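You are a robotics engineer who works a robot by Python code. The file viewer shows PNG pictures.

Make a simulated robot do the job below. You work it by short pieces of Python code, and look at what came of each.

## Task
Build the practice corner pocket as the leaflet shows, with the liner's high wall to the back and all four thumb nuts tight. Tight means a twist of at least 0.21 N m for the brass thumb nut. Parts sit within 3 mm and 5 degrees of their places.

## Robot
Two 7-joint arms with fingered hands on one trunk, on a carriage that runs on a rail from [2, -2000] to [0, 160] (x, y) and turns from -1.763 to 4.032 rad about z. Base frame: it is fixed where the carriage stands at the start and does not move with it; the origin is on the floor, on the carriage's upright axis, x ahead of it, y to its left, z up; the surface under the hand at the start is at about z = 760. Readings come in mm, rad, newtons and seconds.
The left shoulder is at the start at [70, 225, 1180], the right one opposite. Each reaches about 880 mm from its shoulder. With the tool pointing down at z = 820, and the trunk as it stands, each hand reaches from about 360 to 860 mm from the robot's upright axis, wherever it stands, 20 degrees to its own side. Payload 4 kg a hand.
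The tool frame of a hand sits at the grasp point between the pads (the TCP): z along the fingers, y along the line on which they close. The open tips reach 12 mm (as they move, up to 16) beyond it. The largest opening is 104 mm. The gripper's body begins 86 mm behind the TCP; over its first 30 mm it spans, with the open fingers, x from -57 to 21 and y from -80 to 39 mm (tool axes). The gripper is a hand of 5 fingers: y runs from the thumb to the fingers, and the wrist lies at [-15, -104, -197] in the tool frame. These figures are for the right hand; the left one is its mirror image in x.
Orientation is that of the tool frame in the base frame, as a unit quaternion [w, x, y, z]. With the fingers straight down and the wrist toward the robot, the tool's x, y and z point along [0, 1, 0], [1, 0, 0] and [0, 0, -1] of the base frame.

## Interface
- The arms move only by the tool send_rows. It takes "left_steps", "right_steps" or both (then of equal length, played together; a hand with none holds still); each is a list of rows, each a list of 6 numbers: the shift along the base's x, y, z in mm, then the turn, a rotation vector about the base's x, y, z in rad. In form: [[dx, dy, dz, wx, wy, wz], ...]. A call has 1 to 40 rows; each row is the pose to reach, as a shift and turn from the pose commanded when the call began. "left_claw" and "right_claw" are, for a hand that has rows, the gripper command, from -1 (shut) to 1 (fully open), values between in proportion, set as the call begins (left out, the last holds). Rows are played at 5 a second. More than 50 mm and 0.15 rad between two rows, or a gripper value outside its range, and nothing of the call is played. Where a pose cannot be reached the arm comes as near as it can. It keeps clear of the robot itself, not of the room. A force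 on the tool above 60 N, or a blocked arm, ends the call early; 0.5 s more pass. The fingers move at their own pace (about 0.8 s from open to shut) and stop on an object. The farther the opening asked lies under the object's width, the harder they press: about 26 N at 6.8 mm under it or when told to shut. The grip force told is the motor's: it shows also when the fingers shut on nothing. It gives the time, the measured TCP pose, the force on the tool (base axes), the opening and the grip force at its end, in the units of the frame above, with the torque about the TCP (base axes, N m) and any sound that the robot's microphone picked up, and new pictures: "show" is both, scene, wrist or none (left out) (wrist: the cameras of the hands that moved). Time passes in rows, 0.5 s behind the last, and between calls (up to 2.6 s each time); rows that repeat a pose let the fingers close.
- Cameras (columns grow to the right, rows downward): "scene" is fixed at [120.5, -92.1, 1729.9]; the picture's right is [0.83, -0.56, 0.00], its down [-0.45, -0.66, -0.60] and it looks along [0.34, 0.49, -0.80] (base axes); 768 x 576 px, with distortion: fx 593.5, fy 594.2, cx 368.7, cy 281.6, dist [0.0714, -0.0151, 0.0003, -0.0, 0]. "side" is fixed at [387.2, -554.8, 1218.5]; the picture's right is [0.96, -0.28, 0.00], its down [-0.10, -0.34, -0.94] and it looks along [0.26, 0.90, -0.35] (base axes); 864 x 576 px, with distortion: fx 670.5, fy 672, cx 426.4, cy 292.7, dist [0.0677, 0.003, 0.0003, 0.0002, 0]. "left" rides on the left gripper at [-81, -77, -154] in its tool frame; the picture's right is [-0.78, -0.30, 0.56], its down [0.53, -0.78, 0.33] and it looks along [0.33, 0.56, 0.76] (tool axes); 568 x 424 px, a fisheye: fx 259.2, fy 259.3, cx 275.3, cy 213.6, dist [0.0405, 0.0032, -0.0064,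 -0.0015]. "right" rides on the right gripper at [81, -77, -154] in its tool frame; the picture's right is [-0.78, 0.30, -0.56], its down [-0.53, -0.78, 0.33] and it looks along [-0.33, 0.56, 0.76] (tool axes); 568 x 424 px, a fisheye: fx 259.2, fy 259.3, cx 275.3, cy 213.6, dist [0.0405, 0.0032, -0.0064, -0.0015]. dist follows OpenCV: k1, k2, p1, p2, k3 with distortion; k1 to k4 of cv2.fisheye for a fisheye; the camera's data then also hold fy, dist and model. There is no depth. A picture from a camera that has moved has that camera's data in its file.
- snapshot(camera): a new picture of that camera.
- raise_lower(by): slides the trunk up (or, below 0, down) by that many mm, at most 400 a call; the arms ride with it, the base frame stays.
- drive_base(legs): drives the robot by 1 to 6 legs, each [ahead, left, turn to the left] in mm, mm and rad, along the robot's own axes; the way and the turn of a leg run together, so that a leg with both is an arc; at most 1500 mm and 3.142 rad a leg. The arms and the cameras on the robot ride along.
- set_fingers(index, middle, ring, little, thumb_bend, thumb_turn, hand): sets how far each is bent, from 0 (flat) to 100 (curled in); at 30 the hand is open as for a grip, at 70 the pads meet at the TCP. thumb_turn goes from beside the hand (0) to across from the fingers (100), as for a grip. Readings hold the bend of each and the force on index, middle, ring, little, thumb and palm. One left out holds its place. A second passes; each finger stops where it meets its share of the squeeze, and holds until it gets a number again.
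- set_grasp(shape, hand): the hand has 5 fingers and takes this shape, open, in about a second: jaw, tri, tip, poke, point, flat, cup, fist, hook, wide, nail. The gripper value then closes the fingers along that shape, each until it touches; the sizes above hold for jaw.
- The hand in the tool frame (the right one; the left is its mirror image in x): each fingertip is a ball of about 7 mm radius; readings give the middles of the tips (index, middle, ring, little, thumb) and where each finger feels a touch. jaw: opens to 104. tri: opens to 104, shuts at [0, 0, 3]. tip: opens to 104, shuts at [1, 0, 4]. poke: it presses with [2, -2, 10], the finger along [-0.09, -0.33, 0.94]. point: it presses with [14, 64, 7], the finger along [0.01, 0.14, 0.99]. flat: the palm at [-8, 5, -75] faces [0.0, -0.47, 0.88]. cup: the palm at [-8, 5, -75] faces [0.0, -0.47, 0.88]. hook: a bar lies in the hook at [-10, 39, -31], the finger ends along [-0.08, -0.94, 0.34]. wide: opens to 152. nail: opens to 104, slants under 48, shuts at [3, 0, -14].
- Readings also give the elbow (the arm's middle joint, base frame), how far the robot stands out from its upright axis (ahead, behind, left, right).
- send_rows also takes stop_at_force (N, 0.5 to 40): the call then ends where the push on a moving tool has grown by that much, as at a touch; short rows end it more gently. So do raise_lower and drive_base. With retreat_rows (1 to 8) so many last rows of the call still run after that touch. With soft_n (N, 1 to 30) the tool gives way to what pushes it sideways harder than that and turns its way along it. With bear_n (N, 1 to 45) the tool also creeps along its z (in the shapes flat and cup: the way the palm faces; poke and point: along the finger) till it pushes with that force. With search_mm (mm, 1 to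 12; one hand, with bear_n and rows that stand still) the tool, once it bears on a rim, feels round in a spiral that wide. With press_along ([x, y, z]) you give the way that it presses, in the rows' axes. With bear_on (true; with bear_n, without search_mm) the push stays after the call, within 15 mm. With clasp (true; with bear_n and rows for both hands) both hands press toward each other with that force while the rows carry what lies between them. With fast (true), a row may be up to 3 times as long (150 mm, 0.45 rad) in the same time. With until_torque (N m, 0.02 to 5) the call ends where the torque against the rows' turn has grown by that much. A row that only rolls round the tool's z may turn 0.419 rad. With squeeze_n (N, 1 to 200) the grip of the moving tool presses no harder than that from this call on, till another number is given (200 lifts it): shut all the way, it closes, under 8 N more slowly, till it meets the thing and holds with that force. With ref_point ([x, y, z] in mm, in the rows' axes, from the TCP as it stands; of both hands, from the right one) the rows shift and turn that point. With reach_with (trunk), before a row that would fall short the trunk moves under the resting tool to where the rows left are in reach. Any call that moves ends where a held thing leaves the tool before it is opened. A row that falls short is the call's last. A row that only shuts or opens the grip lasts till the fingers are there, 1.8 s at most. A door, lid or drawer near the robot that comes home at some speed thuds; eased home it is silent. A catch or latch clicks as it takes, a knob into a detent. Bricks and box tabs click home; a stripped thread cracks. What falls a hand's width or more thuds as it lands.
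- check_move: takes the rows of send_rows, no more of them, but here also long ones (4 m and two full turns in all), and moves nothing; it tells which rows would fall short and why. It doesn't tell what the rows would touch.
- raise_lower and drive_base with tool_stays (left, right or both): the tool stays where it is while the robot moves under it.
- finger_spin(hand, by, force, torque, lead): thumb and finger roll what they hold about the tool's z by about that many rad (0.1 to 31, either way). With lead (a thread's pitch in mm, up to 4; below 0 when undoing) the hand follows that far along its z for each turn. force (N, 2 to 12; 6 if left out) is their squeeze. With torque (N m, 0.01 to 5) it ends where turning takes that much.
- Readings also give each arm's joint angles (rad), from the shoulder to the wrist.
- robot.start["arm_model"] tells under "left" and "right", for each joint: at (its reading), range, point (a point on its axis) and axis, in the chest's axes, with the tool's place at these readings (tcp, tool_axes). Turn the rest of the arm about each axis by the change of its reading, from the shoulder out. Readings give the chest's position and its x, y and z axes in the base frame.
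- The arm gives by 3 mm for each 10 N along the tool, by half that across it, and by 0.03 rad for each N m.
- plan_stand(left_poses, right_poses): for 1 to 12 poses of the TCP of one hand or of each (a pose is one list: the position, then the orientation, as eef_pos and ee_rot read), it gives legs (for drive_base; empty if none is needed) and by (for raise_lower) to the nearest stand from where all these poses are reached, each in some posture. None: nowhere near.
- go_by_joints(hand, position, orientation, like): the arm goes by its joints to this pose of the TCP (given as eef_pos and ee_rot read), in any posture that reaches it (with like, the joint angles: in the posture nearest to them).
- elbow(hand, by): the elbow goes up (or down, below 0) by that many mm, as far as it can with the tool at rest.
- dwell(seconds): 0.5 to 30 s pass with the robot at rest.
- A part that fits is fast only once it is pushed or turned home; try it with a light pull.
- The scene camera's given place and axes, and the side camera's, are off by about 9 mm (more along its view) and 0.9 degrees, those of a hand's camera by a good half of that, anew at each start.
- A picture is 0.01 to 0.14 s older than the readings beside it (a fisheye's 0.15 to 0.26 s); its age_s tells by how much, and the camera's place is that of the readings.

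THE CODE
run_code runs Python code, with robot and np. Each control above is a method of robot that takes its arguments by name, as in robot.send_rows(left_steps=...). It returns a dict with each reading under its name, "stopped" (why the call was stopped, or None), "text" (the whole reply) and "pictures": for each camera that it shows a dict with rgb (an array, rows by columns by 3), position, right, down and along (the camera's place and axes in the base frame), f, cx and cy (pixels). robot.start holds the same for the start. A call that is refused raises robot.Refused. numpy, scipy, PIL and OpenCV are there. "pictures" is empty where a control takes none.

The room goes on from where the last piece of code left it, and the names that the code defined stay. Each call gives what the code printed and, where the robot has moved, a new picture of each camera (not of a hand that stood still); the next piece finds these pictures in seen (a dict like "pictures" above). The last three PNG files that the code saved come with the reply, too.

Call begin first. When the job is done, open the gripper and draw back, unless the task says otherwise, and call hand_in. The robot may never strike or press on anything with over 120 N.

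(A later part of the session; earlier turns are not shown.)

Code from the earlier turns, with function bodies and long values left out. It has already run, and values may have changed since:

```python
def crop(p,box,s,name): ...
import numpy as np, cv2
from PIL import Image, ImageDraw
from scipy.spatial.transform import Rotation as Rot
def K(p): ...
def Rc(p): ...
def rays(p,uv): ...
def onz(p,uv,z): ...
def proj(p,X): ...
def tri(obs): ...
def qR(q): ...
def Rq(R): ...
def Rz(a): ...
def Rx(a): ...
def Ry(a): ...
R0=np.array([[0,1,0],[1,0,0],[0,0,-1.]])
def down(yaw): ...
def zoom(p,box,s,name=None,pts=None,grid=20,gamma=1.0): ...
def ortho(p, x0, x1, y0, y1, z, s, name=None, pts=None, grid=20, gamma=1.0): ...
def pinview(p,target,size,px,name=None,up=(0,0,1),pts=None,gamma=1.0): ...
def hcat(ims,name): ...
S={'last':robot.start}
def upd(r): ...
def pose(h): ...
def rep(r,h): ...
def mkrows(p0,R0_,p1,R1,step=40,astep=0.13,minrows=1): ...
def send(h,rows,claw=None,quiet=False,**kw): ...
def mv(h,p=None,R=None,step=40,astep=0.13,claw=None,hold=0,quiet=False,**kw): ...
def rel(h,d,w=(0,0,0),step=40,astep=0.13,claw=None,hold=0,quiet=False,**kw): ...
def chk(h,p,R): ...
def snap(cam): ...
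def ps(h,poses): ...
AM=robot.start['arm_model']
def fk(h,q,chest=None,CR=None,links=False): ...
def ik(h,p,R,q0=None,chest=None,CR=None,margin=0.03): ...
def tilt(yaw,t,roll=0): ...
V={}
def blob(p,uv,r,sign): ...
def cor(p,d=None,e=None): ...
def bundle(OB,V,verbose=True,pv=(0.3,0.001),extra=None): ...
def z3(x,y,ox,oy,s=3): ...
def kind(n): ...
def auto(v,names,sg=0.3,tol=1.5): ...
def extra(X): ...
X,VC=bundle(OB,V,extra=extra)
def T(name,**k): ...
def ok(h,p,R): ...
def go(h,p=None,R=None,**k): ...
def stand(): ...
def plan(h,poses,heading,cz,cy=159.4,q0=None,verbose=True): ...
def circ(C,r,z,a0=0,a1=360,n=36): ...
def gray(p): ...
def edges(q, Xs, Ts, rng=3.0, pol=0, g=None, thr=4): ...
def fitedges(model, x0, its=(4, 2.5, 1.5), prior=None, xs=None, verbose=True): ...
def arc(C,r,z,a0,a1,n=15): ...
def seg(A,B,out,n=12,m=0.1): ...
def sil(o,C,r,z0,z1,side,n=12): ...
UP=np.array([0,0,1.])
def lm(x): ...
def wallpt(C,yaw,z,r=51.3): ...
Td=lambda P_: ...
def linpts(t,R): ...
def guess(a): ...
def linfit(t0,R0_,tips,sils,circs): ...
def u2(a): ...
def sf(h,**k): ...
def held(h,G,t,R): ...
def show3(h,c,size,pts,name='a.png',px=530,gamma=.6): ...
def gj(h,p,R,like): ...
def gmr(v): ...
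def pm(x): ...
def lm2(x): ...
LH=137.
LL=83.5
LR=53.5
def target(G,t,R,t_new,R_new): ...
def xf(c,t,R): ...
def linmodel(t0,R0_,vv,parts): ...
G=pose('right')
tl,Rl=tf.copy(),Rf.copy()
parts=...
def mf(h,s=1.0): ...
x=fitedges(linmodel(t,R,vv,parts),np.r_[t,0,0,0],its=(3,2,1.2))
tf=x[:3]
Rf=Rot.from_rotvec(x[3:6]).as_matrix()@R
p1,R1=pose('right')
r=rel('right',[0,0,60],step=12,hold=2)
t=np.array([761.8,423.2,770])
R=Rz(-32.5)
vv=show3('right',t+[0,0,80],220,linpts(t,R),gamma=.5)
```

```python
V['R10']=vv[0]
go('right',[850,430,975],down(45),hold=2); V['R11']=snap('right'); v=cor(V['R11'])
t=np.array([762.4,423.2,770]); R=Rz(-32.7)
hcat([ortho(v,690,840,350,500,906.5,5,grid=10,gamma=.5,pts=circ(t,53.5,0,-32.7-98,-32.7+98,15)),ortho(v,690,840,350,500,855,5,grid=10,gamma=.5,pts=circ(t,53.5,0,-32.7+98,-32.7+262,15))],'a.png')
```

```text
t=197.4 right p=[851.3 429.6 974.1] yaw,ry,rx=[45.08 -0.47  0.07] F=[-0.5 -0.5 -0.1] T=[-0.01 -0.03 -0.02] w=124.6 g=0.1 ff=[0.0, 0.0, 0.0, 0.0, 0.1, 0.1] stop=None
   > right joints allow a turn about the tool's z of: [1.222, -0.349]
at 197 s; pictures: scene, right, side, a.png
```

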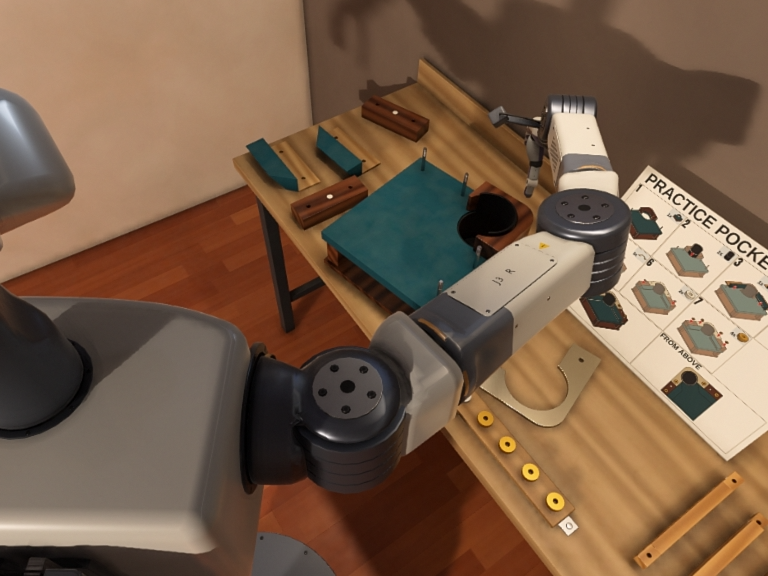

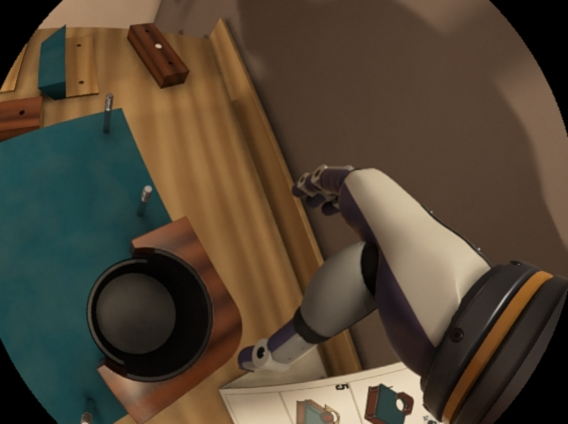

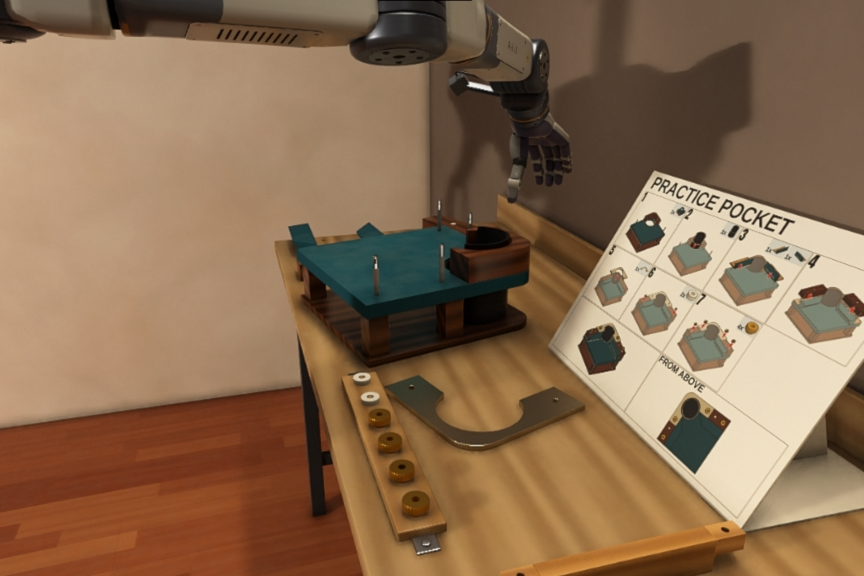

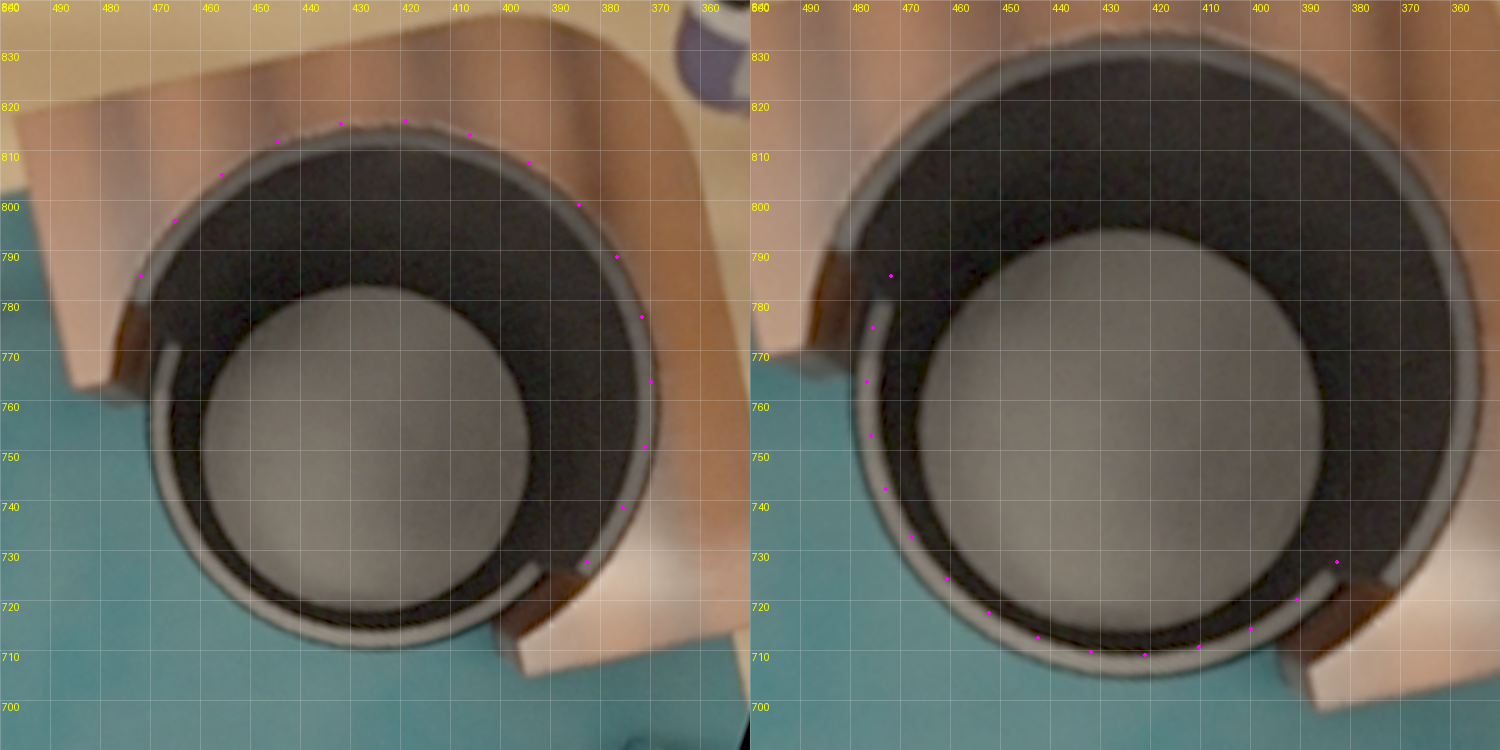

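```python
def planeview(v,O,e1,e2,w,h,s,gamma=.6,grid=10,pts=None):
    W,H=int(w*s),int(h*s); a=(np.arange(W)+.5)/s-w/2; b=h/2-(np.arange(H)+.5)/s; A,B=np.meshgrid(a,b)
    uv=proj(v,np.array(O)+A.ravel()[:,None]*e1+B.ravel()[:,None]*e2).astype(np.float32).reshape(H,W,2)
    im=cv2.remap(v['rgb'],uv[...,0],uv[...,1],cv2.INTER_CUBIC); im=Image.fromarray((255*(im/255.)**gamma).astype(np.uint8)); d=ImageDraw.Draw(im,'RGBA')
    if grid:
        for x in np.arange(-(w//2//grid)*grid,w/2,grid): d.line([(x+w/2)*s,0,(x+w/2)*s,H],fill=(255,255,255,50)); d.text(((x+w/2)*s+2,2),str(int(x)),fill='yellow')
        for y in np.arange(-(h//2//grid)*grid,h/2,grid): d.line([0,(h/2-y)*s,W,(h/2-y)*s],fill=(255,255,255,50)); d.text((2,(h/2-y)*s),str(int(y)),fill='yellow')
    return im
dB=(X['CBl']-X['CBr']); dB[2]=0; dB/=np.linalg.norm(dB); nB=np.array([dB[1],-dB[0],0])
O=X['CBr']-dB*30; O[2]=781
hcat([planeview(VC[k],O-nB*20,nB,UP,130,80,4.1) for k in ('R9','R7','L2')],'a.png')
hcat([pinview(VC[k],[690,850,785],230,530,gamma=.6) for k in ('L13','L14','L5')],'b.png')
```

```text
at 197 s; pictures: a.png, b.png
```

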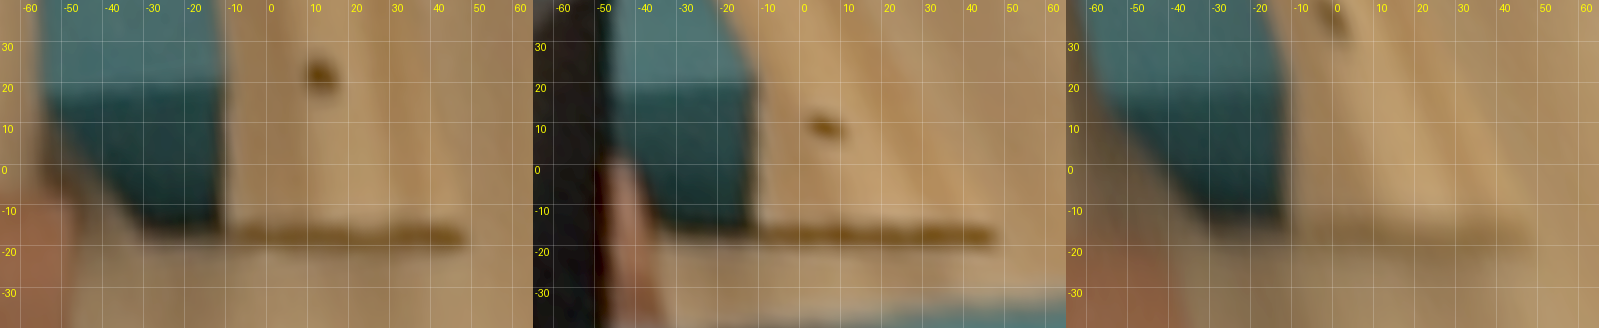

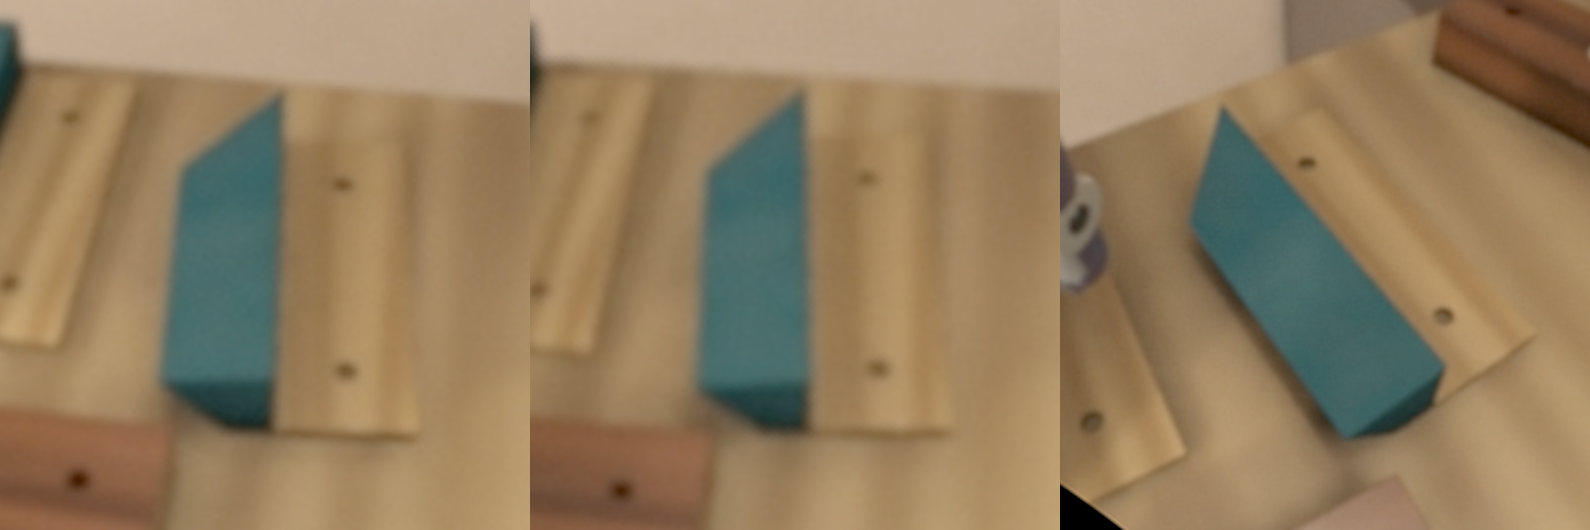

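```python
go('right',[700,350,1100],down(35))
r=upd(robot.set_grasp(shape='jaw',hand='right'))
r=go('right',[470,300,1220],down(35),claw=0.0); print(r['right_elbow'],r['right_joint angles'])
def bestplan(h,poses,heading,cz,cy=159.4,n=25,seed=0,show=True):
    rng=np.random.default_rng(seed); rg=np.array(AM[h]['range']); res=[]
    for i in range(n):
        q0=rg[:,0]+(rg[:,1]-rg[:,0])*rng.uniform(.15,.85,7); q0[5]=-abs(q0[5])
        out=plan(h,poses,heading,cz,cy,q0,False); Q=np.array([o[0] for o in out]); e=max(o[1]+300*o[2] for o in out)
        m=np.minimum(Q-rg[:,0],rg[:,1]-Q).min(); res.append((e>0.5,-m+0.1*np.abs(np.diff(Q,axis=0)).max(),Q[0]))
    res.sort(key=lambda x:x[:2])
    return plan(h,poses,heading,cz,cy,res[0][2],show)
pA=[([527,882,860],down(-1)),([527,882,793],down(-1)),([527,882,960],down(-1)),([650,700,970],down(6)),([724,552,970],down(12.3)),([724,552,892],down(12.3))]
for hd,cz in [(-.35,1100)]:
    print(hd,cz); bestplan('left',pA,hd,cz,n=10)
pB=[([672,848,860],tilt(6,5)),([672,848,793],tilt(6,5)),([672,848,960],tilt(6,5)),([650,650,980],tilt(-35,5)),([605,398,980],tilt(-77.7,5)),([605,398,892],tilt(-77.7,5))]
for hd,cz in [(-.4,1100)]:
    print(hd,cz); bestplan('left',pB,hd,cz,n=10)
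```

```text
t=199.2 right p=[ 697.3  350.4 1099. ] yaw,ry,rx=[34.82 -0.   -0.26] F=[-0.3  0.   0.4] T=[-0.06 -0.01  0.02] w=124.6 g=0.0 ff=[0.1, 0.1, 0.0, 0.0, 0.0, 0.0] stop=None
   > right joints allow a turn about the tool's z of: [2.793, -2.443]
t=202.8 right p=[ 473.4  301.5 1221.4] yaw,ry,rx=[34.97 -0.2   0.11] F=[0.5 0.8 0.4] T=[ 0.   -0.01  0.02] w=52.4 g=0.1 ff=[0.0, 0.0, 0.1, 0.0, 0.1, 0.0] stop=None
   > right joints allow a turn about the tool's z of: [1.92, -4.014]
[535.5, -41.7, 1318.4] [2.225, 1.337, -1.599, 2.407, 1.484, -1.742, 1.335]
-0.35 1100
[527 882 860] err 0.0 0.000 q [ 1.65  1.06  1.77  0.83 -1.13 -1.41 -1.65] elbow [ 387.  584. 1107.] wrist [ 423.  899. 1057.]
[527 882 793] err 0.0 0.000 q [ 1.45  1.1   2.04  0.75 -1.13 -1.3  -1.69] elbow [ 377.  593. 1075.] wrist [423. 899. 990.]
[527 882 960] err 0.0 0.000 q [ 1.86  1.04  1.43  0.82 -1.11 -1.56 -1.53] elbow [ 386.  580. 1148.] wrist [ 423.  899. 1157.]
[650 700 970] err 0.0 0.000 q [ 1.75  0.42  1.51  1.34 -1.1  -1.44 -1.35] elbow [ 476.  391. 1155.] wrist [ 545.  704. 1167.]
[724 552 970] err 0.0 0.000 q [ 1.68  0.04  1.5   1.46 -1.15 -1.27 -1.  ] elbow [ 470.  262. 1140.] wrist [ 619.  544. 1167.]
[724 552 892] err 0.0 0.000 q [ 1.57  0.03  1.6   1.48 -1.02 -1.18 -1.06] elbow [ 472.  259. 1098.] wrist [ 619.  544. 1089.]
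-0.4 1100
[672 848 860] err 0.0 0.000 q [ 1.23  1.54 -1.53  0.5   2.33 -0.83 -0.78] elbow [ 311.  640. 1090.] wrist [ 550.  850. 1047.]
[672 848 793] err 0.0 0.000 q [ 0.89  1.4  -1.44  0.3   2.68 -0.8  -0.99] elbow [ 338.  621. 1053.] wrist [550. 850. 980.]
[672 848 960] err 0.0 0.000 q [ 1.43  1.54 -1.1   0.5   1.69 -1.1  -0.62] elbow [ 311.  641. 1105.] wrist [ 550.  850. 1147.]
[650 650 980] err 0.0 0.000 q [ 1.43  1.74 -1.25  1.19  2.04 -1.22 -0.81] elbow [ 251.  665. 1111.] wrist [ 559.  732. 1167.]
[605 398 980] err 0.0 0.000 q [ 1.44  1.56 -1.24  1.63  2.15 -1.3  -0.91] elbow [ 305.  644. 1104.] wrist [ 594.  520. 1167.]
[605 398 892] err 0.0 0.000 q [ 1.31  1.58 -1.37  1.65  2.2  -1.08 -1.07] elbow [ 300.  646. 1100.] wrist [ 594.  520. 1079.]
at 203 s; pictures: scene, right, side
```

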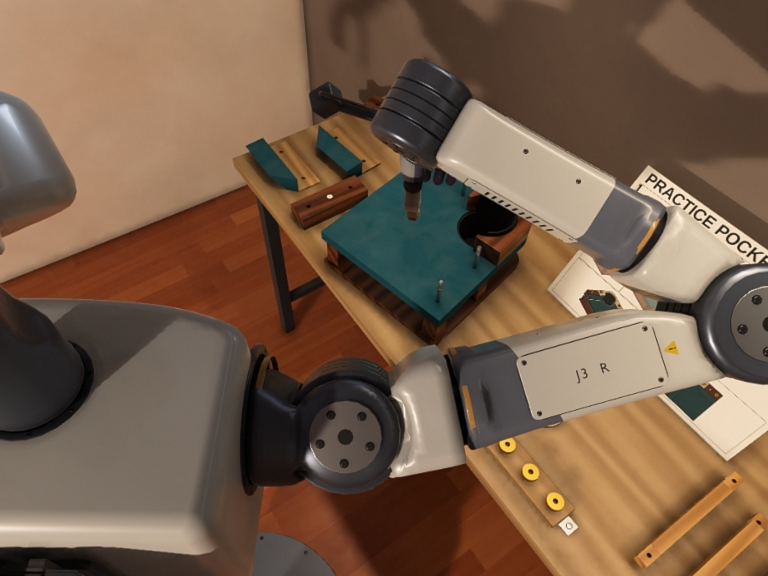

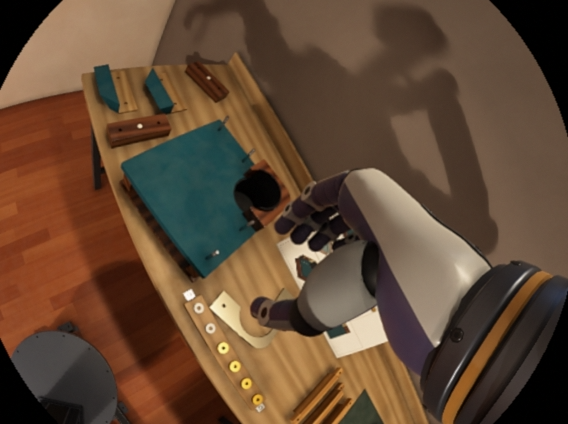

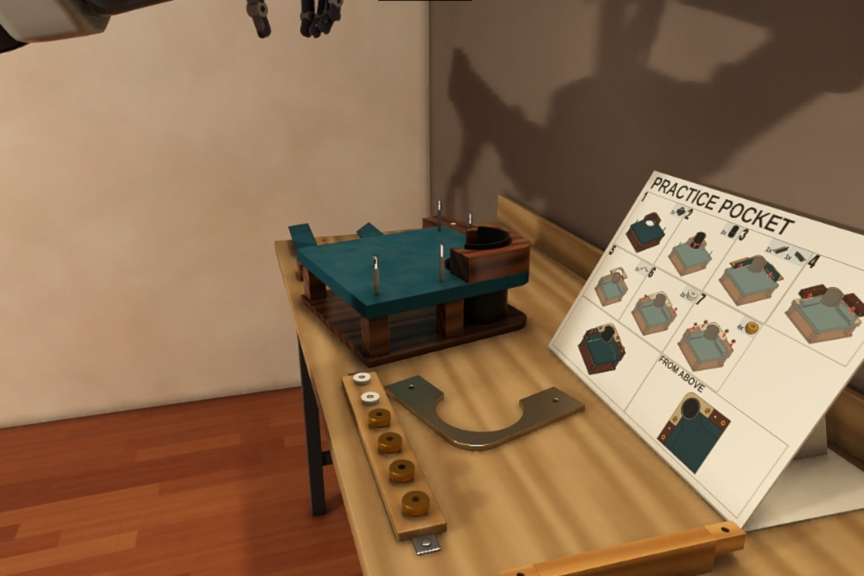

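```python
r=upd(robot.drive_base(legs=[[0,0,-1.345]])); rep(r,'left'); print(stand(),r['right_elbow'],r['right_eef_pos'])
r=upd(robot.raise_lower(by=-125)); rep(r,'left'); print(stand())
out=plan('left',pA,-0.4,1130,q0=[0.8,1.4,0.0,0.9,0.8,-1.3,-0.3])
```

```text
t=206.4 left p=[ 287.4  629.2 1150.9] yaw,ry,rx=[ 3.16  0.09 -0.4 ] F=[-1.   0.1 -0.1] T=[ 0.03  0.01 -0.03] w=61.7 g=0.2 ff=[0.0, 0.0, 0.0, 0.1, 0.0, 0.1] stop=None
(array([   0.5,  157.1, 1260.6]), np.float64(-0.39346806390339434)) [-75.5, -405.6, 1318.1] [245.8, -268.5, 1221.4]
t=208.4 left p=[ 287.3  629.3 1026.7] yaw,ry,rx=[ 3.16  0.09 -0.4 ] F=[-0.1 -0.6  0.2] T=[ 0.03 -0.01  0.03] w=61.7 g=0.0 ff=[0.0, 0.1, 0.0, 0.0, 0.0, 0.0] stop=None
(array([  -0.7,  159. , 1138.1]), np.float64(-0.3925217706302843))
[527 882 860] err 0.0 0.000 q [-0.05  1.08  1.42  0.78  0.75 -1.51 -1.  ] elbow [269. 626. 988.] wrist [ 423.  899. 1057.]
[527 882 793] err 0.0 0.000 q [-0.03  1.03  1.39  0.66  0.75 -1.38 -1.1 ] elbow [269. 618. 973.] wrist [423. 899. 990.]
[527 882 960] err 0.0 0.000 q [-0.04  1.23  1.44  0.81  0.74 -1.66 -0.91] elbow [ 278.  641. 1034.] wrist [ 423.  899. 1157.]
[650 700 970] err 0.0 0.000 q [ 0.25  1.01  0.83  1.37  0.7  -1.66 -0.24] elbow [318. 591. 971.] wrist [ 545.  704. 1167.]
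[724 552 970] err 0.0 0.000 q [ 0.58  0.84  0.38  1.5   0.44 -1.71  0.13] elbow [379. 524. 956.] wrist [ 619.  544. 1167.]
[724 552 892] err 0.0 0.000 q [ 0.41  0.76  0.45  1.5   0.41 -1.55  0.12] elbow [350. 516. 916.] wrist [ 619.  544. 1089.]
at 208 s; pictures: scene, right, left, side
```

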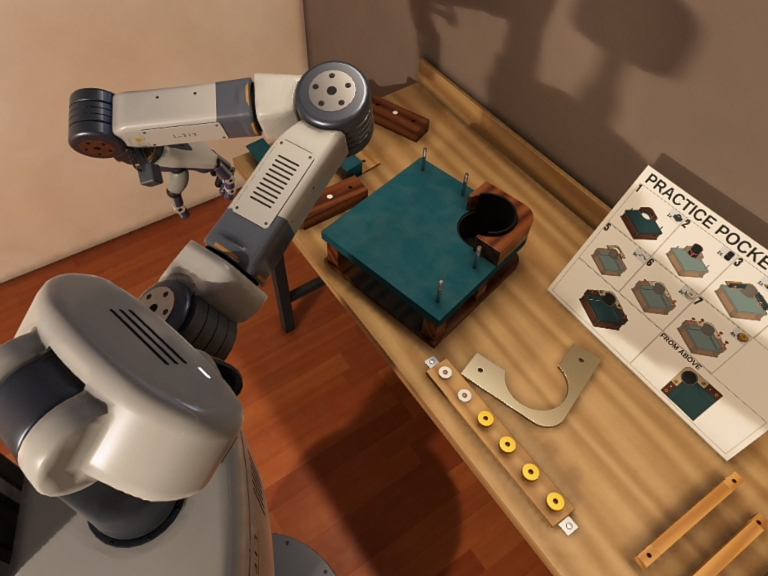

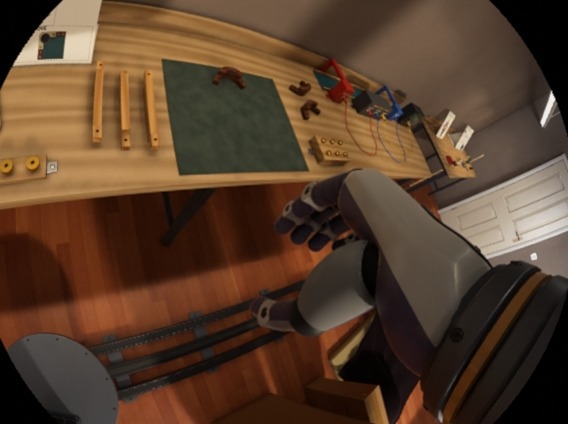

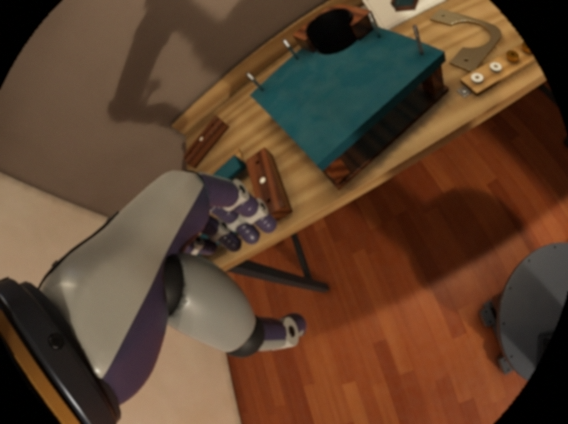

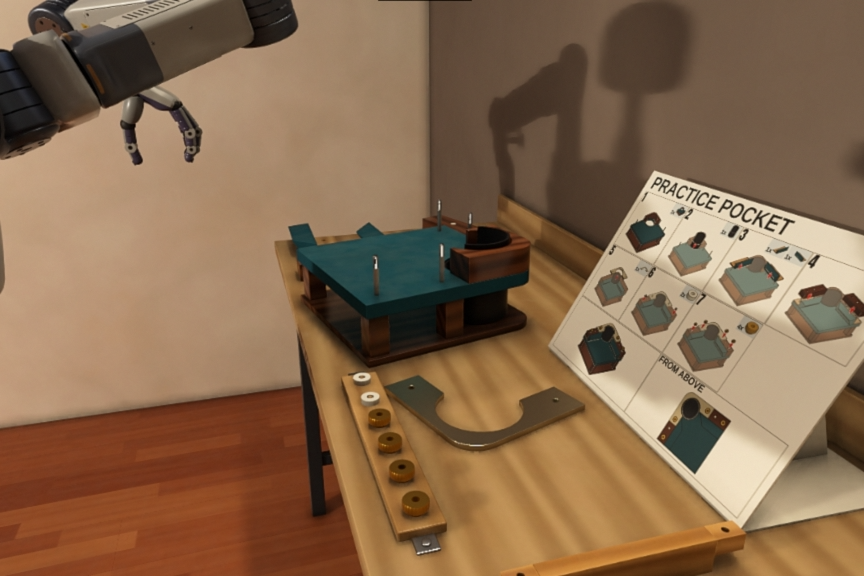

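```python
gj('left',[440,830,1000],down(0),[1.0,1.6,-0.2,1.1,1.5,-1.5,-0.8])
go('left',[527,882,880],down(-1),hold=2,claw=0.45); V['L16']=snap('left'); VC['L16']=cor(V['L16'])
CD=dict(xb=-29.,xf=29.,xn=-75.,zn=30.,zb=34.5,ys=84.,yb=85.,yn=31.)
def cush_edges(sg,D=None):
    D=D or CD; ys,yb,yn=sg*D['ys'],-sg*D['yb'],-sg*D['yn']
    bt0=[D['xb'],ys,D['zb']]; bt1=[D['xb'],yb,D['zb']]; n0=[D['xn'],ys,D['zn']]; n1=[D['xn'],yn,D['zn']]
    f0=[D['xf'],ys,0]; f1=[D['xf'],yb,0]; r0=[D['xb'],ys,0]; r1=[D['xb'],yb,0]
    return dict(back=(bt0,bt1,[1,0,0]),nose=(n0,n1,[-1,0,0]),sq=(bt0,n0,[0,sg,0]),bev=(bt1,n1,[-1,-sg,0]),fl=(f0,f1,[1,0,0]),fsq=(r0,f0,[0,sg,0]),fbev=(r1,f1,[0,-sg,0]))
def wire(E,t,R,holes=(),n=8,hr=4.7):
    pts=[np.linspace(a,b,n) for a,b,_ in E.values()]+[circ(h,hr,h[2],n=9) for h in holes]
    return np.concatenate(pts)@R.T+t
H2=np.array([[0,55,0],[0,-55,0.]])
def pose2(a,b):
    d=X[a]-X[b]; return (X[a]+X[b])/2,Rz(np.degrees(np.arctan2(d[1],d[0]))-90)
tA,RA_=pose2('CAl','CAr'); tB,RB_=pose2('CBl','CBr')
keys=['xb','xf','xn','zn','zb','ys','yb','yn']
def cm(x):
    D=dict(zip(keys,x)); o=[]
    for sg,t,R,L in [(1,tA,RA_,dict(L4=['back','nose','sq'],L3=['back','nose','sq','bev'],L13=['back'],L14=['back'])),(-1,tB,RB_,dict(L3=['back','nose','bev'],L5=['back','nose','bev'],L4=['back','sq'],R9=['nose','bev'],L13=['nose','bev'],L14=['nose','bev']))]:
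        E=cush_edges(sg,D)
        for k,es in L.items():
            for e in es: o.append((VC[k],*xf(seg(*E[e]),t,R),1,VC[k]['rgb'][...,0].astype(np.float32)))
    E=cush_edges(1,D)
    for k in('L4','L3','L16'): o.append((VC[k],*xf(seg(*E['fbev']),tA,RA_),-1))
    o.append((VC['L4'],*xf(seg(*E['fl']),tA,RA_),-1))
    return o
x=fitedges(cm,[CD[k] for k in keys],its=(3,2,1.5),prior=[3]*8); CD=dict(zip(keys,x)); print(CD)
hcat([pinview(VC[k],tA+[-20,0,10],230,530,pts=wire(cush_edges(1),tA,RA_,H2),gamma=.7) for k in ('L16','L4','L3')],'a.png')
```

```text
t=214.5 left p=[ 438.5  829.8 1000.4] yaw,ry,rx=[0.   0.08 0.08] F=[ 0.8 -0.1  0.6] T=[0.01 0.02 0.  ] w=61.6 g=0.1 ff=[0.0, 0.1, 0.0, 0.0, 0.0, 0.0] stop=None
  q [1.574, 2.251, -1.372, 1.344, 1.85, -1.21, -0.552] wanted [ 1.59  2.25 -1.39  1.35  1.84 -1.2  -0.55] elbow [73.1, 671.2, 1134.7]
t=216.0 left p=[527.7 883.  879.2] yaw,ry,rx=[-0.89 -0.   -0.16] F=[-0.4 -0.2 -0.6] T=[0.03 0.01 0.02] w=74.1 g=0.0 ff=[0.1, 0.0, 0.1, 0.0, 0.1, 0.1] stop=None
   > left joints allow a turn about the tool's z of: [0.175, -2.443]
fit [-28.92  28.15 -75.61  30.08  33.2   84.53  84.58  33.59] n 272 med 0.16 [(12, 0.35), (8, -0.28), (12, -0.04), (12, -0.86), (12, -0.11), (12, -0.35), (4, -0.67), (0, None), (1, -1.06), (12, -0.07), (0, None), (12, 0.11), (12, 0.25), (1, 0.06), (12, 0.08), (12, -0.19), (12, 0.24), (12, 0.08), (12, -0.08), (12, 0.19), (12, -0.01), (12, 0.08), (12, -0.07), (10, -0.15), (12, -0.11), (12, 0.35), (12, 0.1)]
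{'xb': np.float64(-28.921511078539982), 'xf': np.float64(28.147531308684155), 'xn': np.float64(-75.61000519067335), 'zn': np.float64(30.081370004722938), 'zb': np.float64(33.20448886581177), 'ys': np.float64(84.5307183235168), 'yb': np.float64(84.58223575994506), 'yn': np.float64(33.58511491147005)}
at 216 s; pictures: scene, left, side, a.png
```

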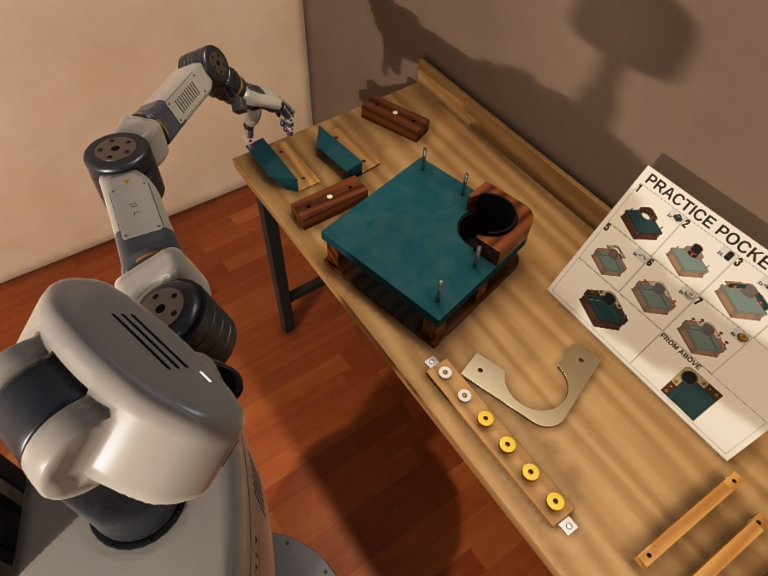

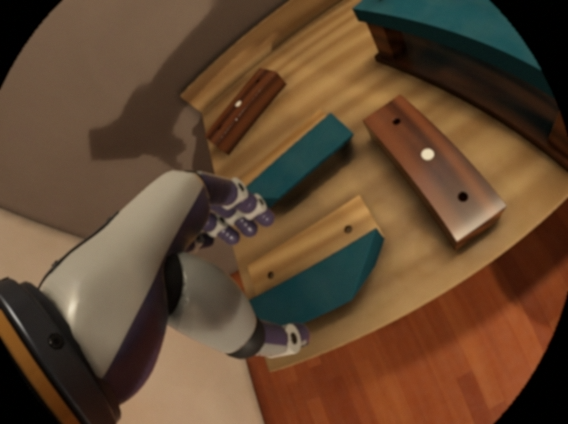

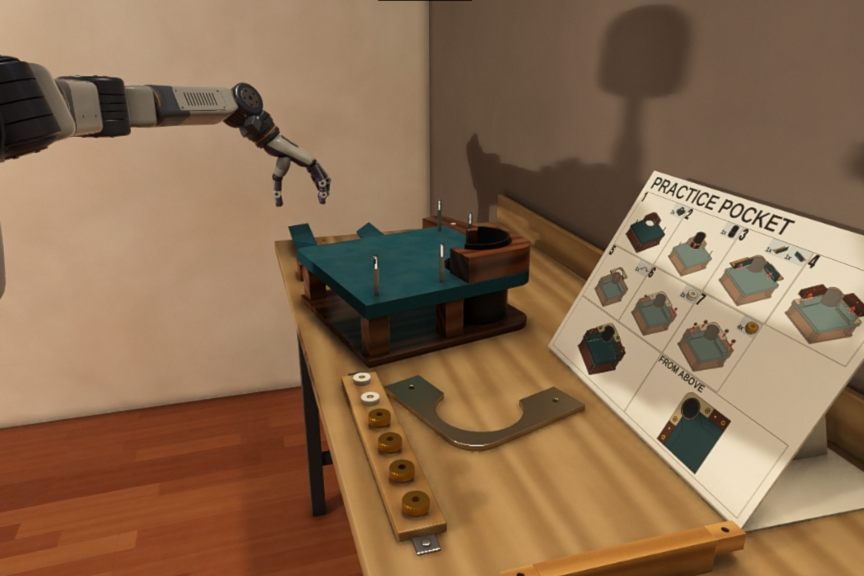

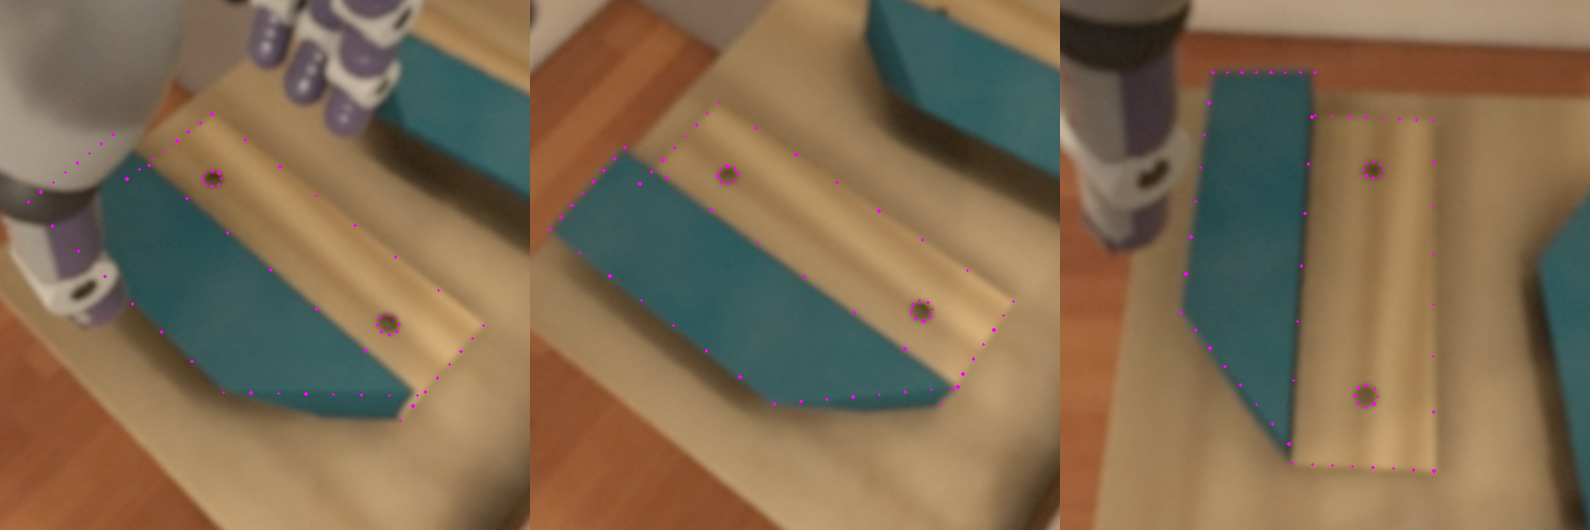

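```python
def fine(h,p,R=None,tol=0.45,n=3,**k):
    for i in range(n):
        p0,Rr=pose(h); e=np.array(p)-p0; w=Rot.from_matrix((Rr if R is None else R)@Rr.T).as_rotvec()
        if np.linalg.norm(e)<tol and np.linalg.norm(w)<0.004: break
        if np.linalg.norm(w)<0.003: w=w*0
        send(h,[np.r_[e,w]]*2,quiet=True,**k)
    p0,Rr=pose(h); print('fine',i,p0-p,np.degrees(Rot.from_matrix(Rr@(Rr if R is None else R).T).as_rotvec()))
gp=tA+RA_@[-52.3,-12,24.5]; Rg=RA_@R0
go('left',gp+[0,0,35],Rg)
r=go('left',gp,Rg,step=7,stop_at_force=4,hold=1)
r=send('left',[[0]*6]*3,claw=0.0,squeeze_n=14)
r=send('left',[[0]*6]*7,claw=-0.3); print(r['left_fingertips'])
G=pose('left'); V['g1']=snap('left')
r=rel('left',[0,0,20],step=5,hold=2); print(r['left_fingertips']); mf('left',2); print(S['last']['left_fingertips'])
t,R=held('left',G,tA,RA_); v=cor(snap('left'))
hcat([pinview(cor(V['g1']),tA+[-20,0,10],230,700,pts=wire(cush_edges(1),tA,RA_,H2),gamma=.7),pinview(v,t+[-20,0,10],230,700,pts=wire(cush_edges(1),t,R,H2),gamma=.7)],'a.png')
```

```text
t=216.8 left p=[524.8 883.4 825.8] yaw,ry,rx=[-0.81  0.08 -0.24] F=[0.2 0.  0.2] T=[ 0.   -0.01 -0.01] w=74.1 g=0.0 ff=[0.1, 0.0, 0.0, 0.0, 0.0, 0.0] stop=None
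   > left joints allow a turn about the tool's z of: [0.175, -0.524]
t=219.1 left p=[525.6 881.8 790.5] yaw,ry,rx=[-0.81 -0.32  0.33] F=[-0.8 -0.3 -0.1] T=[-0.01 -0.03 -0.01] w=74.1 g=0.0 ff=[0.1, 0.0, 0.1, 0.1, 0.1, 0.1] stop=None
   > left joints allow a turn about the tool's z of: [0.175, -0.524]
t=220.6 left p=[525.7 881.7 790.6] yaw,ry,rx=[-0.81 -0.32  0.33] F=[-0.2 -0.5 -0.9] T=[-0.02  0.02  0.02] w=52.4 g=0.0 ff=[0.0, 0.0, 0.0, 0.0, 0.0, 0.0] stop=None
   > left joints allow a turn about the tool's z of: [0.175, -0.524]
t=222.8 left p=[525.8 881.7 790.3] yaw,ry,rx=[-0.97 -0.4   0.41] F=[ 0.1 -0.3 -0.7] T=[ 0.   -0.15 -0.05] w=40.2 g=14.6 ff=[7.3, 3.6, 1.9, 1.5, 13.0, 0.1] stop=None
   > left joints allow a turn about the tool's z of: [0.175, -0.524]
[[-6.5, 26.8, 4.5], [10.7, 27.0, 4.0], [28.8, 27.0, -0.8], [43.2, 26.2, -11.9], [-1.4, -27.8, 3.0]]
t=224.1 left p=[525.7 882.9 810. ] yaw,ry,rx=[-0.81 -0.24  0.24] F=[-0.4 -0.5 -2.3] T=[-0.03  0.03  0.  ] w=39.7 g=12.8 ff=[6.8, 3.8, 1.7, 0.2, 10.9, 0.0] stop=None
   > left joints allow a turn about the tool's z of: [0.175, -0.524]
[[-6.5, 26.8, 4.5], [10.7, 27.0, 4.0], [28.8, 27.0, -0.8], [43.1, 24.8, -11.9], [-0.6, -26.3, 2.6]]
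  mean F [-0.03, 0.03, -2.35] T [-0.06, 0.03, 0.0] p [525.7, 882.9, 810.0]
[[-6.5, 26.8, 4.5], [10.7, 27.0, 4.0], [28.8, 27.0, -0.8], [42.9, 24.8, -12.0], [-0.5, -26.6, 1.9]]
at 226 s; pictures: scene, left, side, a.png
```

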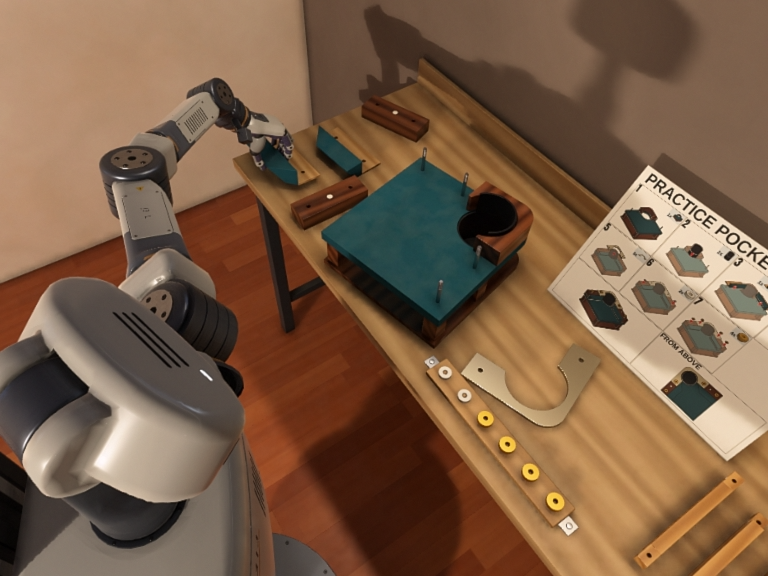

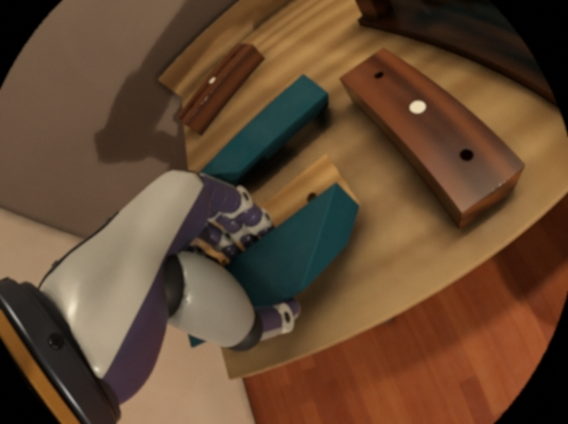

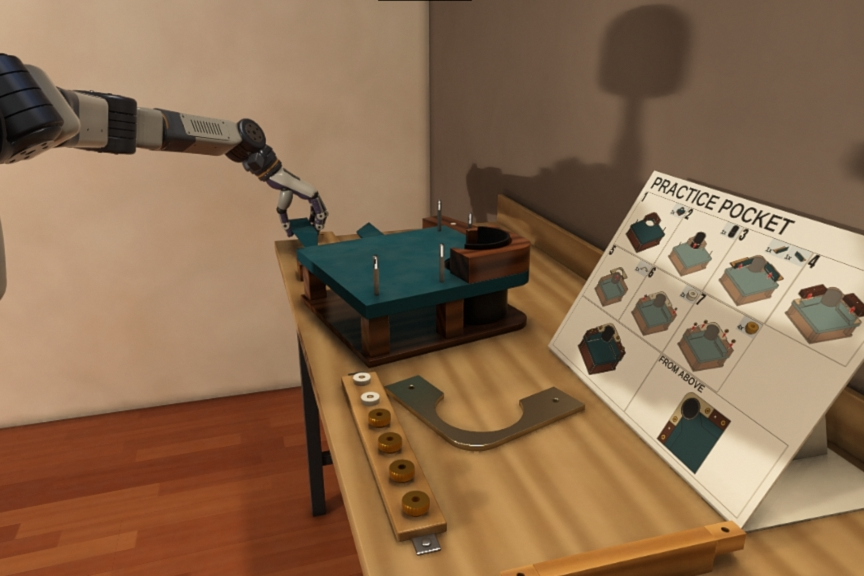

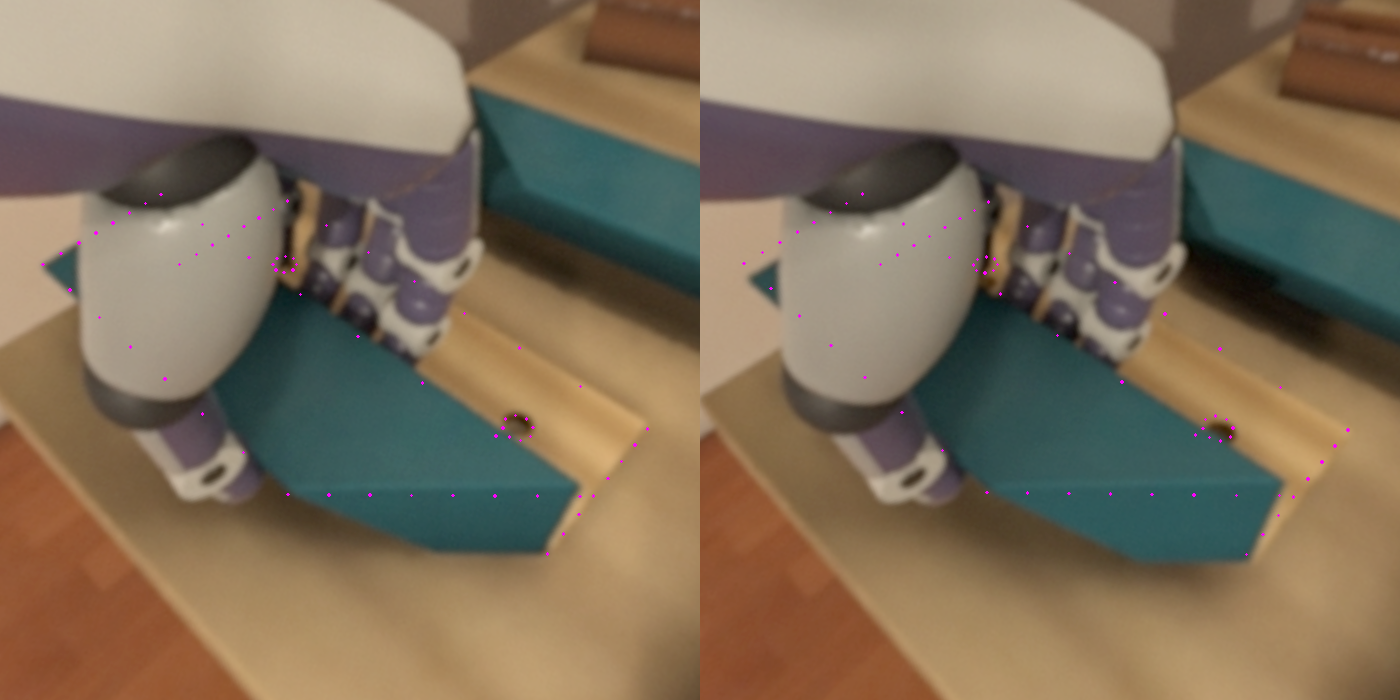

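```python
def red(v): return v['rgb'][...,0].astype(np.float32)
def grn(v): return v['rgb'][...,1].astype(np.float32)
def part(E,e,a=0.08,b=0.92,n=12):
    A,B,o=E[e]; A=np.array(A,float); B=np.array(B,float); return seg(A+(B-A)*a,A+(B-A)*b,o,n,0)
def cush_edges(sg,D=None):
    D=D or CD; ys,yb,yn=sg*D['ys'],-sg*D['yb'],-sg*D['yn']
    bt0=[D['xb'],ys,D['zb']]; bt1=[D['xb'],yb,D['zb']]; n0=[D['xn'],ys,D['zn']]; n1=[D['xn'],yn,D['zn']]
    f0=[D['xf'],ys,0]; f1=[D['xf'],yb,0]; r0=[D['xb'],ys,0]; r1=[D['xb'],yb,0]
    k=(D['xu']-D['xb'])/(D['xn']-D['xb']); u1=[D['xu'],yb+(yn-yb)*k,D['zu']]; b1=[D['xb'],yb,D['zu']]
    u0=[D['xu'],ys,D['zu']]; b0=[D['xb'],ys,D['zu']]
    return dict(back=(bt0,bt1,[1,0,0]),nose=(n0,n1,[-1,0,0]),sq=(bt0,n0,[0,sg,0]),bev=(bt1,n1,[0,0,1]),fl=(f0,f1,[1,0,0]),fsq=(r0,f0,[0,sg,0]),fbev=(r1,f1,[0,-sg,0]),
       bvert=(bt1,r1,[1,0,0]),bbot=(b1,u1,[0,0,-1]),bslope=(n1,u1,[-1,0,-1]),svert=(bt0,r0,[1,0,0]),sslope=(n0,u0,[-1,0,-1]),sbot=(b0,u0,[0,0,-1]))
CD.update(xu=-50.,zu=-4.); keys=list(CD); g1=cor(V['g1'])
def cm(x):
    D=dict(zip(keys,x[:10])); o=[]
    for sg,t,R,L in [(1,tA,RA_,dict(L4=['back','nose','sq','bslope','bbot'],L3=['nose','sq','bev'],L16=['bslope','bbot','bvert'])),(-1,tB,RB_,dict(L3=['back','nose','bev'],L5=['back','nose','bev'],L4=['back','sq'],R9=['nose','bev'],L13=['nose','bev'],L14=['nose','bev']))]:
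        E=cush_edges(sg,D)
        for k,es in L.items():
            for e in es:
                c=part(E,e)
                if e=='bev': c=(c[0],c[1],np.tile([-1.,-sg,0],(12,1)))
                o.append((VC[k],*xf(c,t,R),1,red(VC[k])))
    E=cush_edges(1,D)
    for k in('L4','L3','L16'): o.append((VC[k],*xf(part(E,'fbev'),tA,RA_),-1))
    o.append((VC['L4'],*xf(part(E,'fl'),tA,RA_),-1))
    o.append((VC['L16'],*xf(part(E,'back',.1,.95),tA,RA_),1,red(VC['L16'])))
    for e,a,b in [('back',.65,.97),('bslope',.2,.9),('bbot',.1,.9),('bvert',.1,.9)]: o.append((g1,*xf(part(E,e,a,b),tA,RA_),1,red(g1)))
    o.append((g1,*xf(part(E,'bev'),tA,RA_),-1,grn(g1)))
    return o
x=fitedges(cm,[CD[k] for k in keys],its=(3,2,1.5),prior=[3]*10); CD=dict(zip(keys,map(float,x))); print({k:round(v,1) for k,v in CD.items()})
hcat([pinview(v_,tA+[-20,0,10],230,700,pts=wire(cush_edges(1),tA,RA_,H2),gamma=.7) for v_ in (g1,VC['L16'])],'a.png')
```

```text
fit [-29.44  28.14 -75.57  30.39  34.23  84.22  83.82  33.34 -49.49  -1.54] n 370 med 0.18 [(12, 0.18), (9, -0.42), (12, 0.01), (12, -0.56), (12, -0.65), (12, -0.09), (12, -0.22), (3, -0.53), (12, 0.35), (12, 0.15), (12, 0.9), (12, -0.09), (1, 1.03), (12, 0.01), (12, 0.2), (2, -0.12), (12, 0.14), (12, -0.01), (12, 0.13), (12, 0.06), (12, 0.03), (12, 0.18), (12, 0.12), (12, 0.07), (12, 0.01), (10, -0.75), (12, -0.67), (12, -0.39), (12, 0.1), (12, -0.78), (0, None), (11, 0.14), (12, 0.04), (12, 0.22), (0, None)]
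{'xb': -29.4, 'xf': 28.1, 'xn': -75.6, 'zn': 30.4, 'zb': 34.2, 'ys': 84.2, 'yb': 83.8, 'yn': 33.3, 'xu': -49.5, 'zu': -1.5}
at 226 s; pictures: a.png
```

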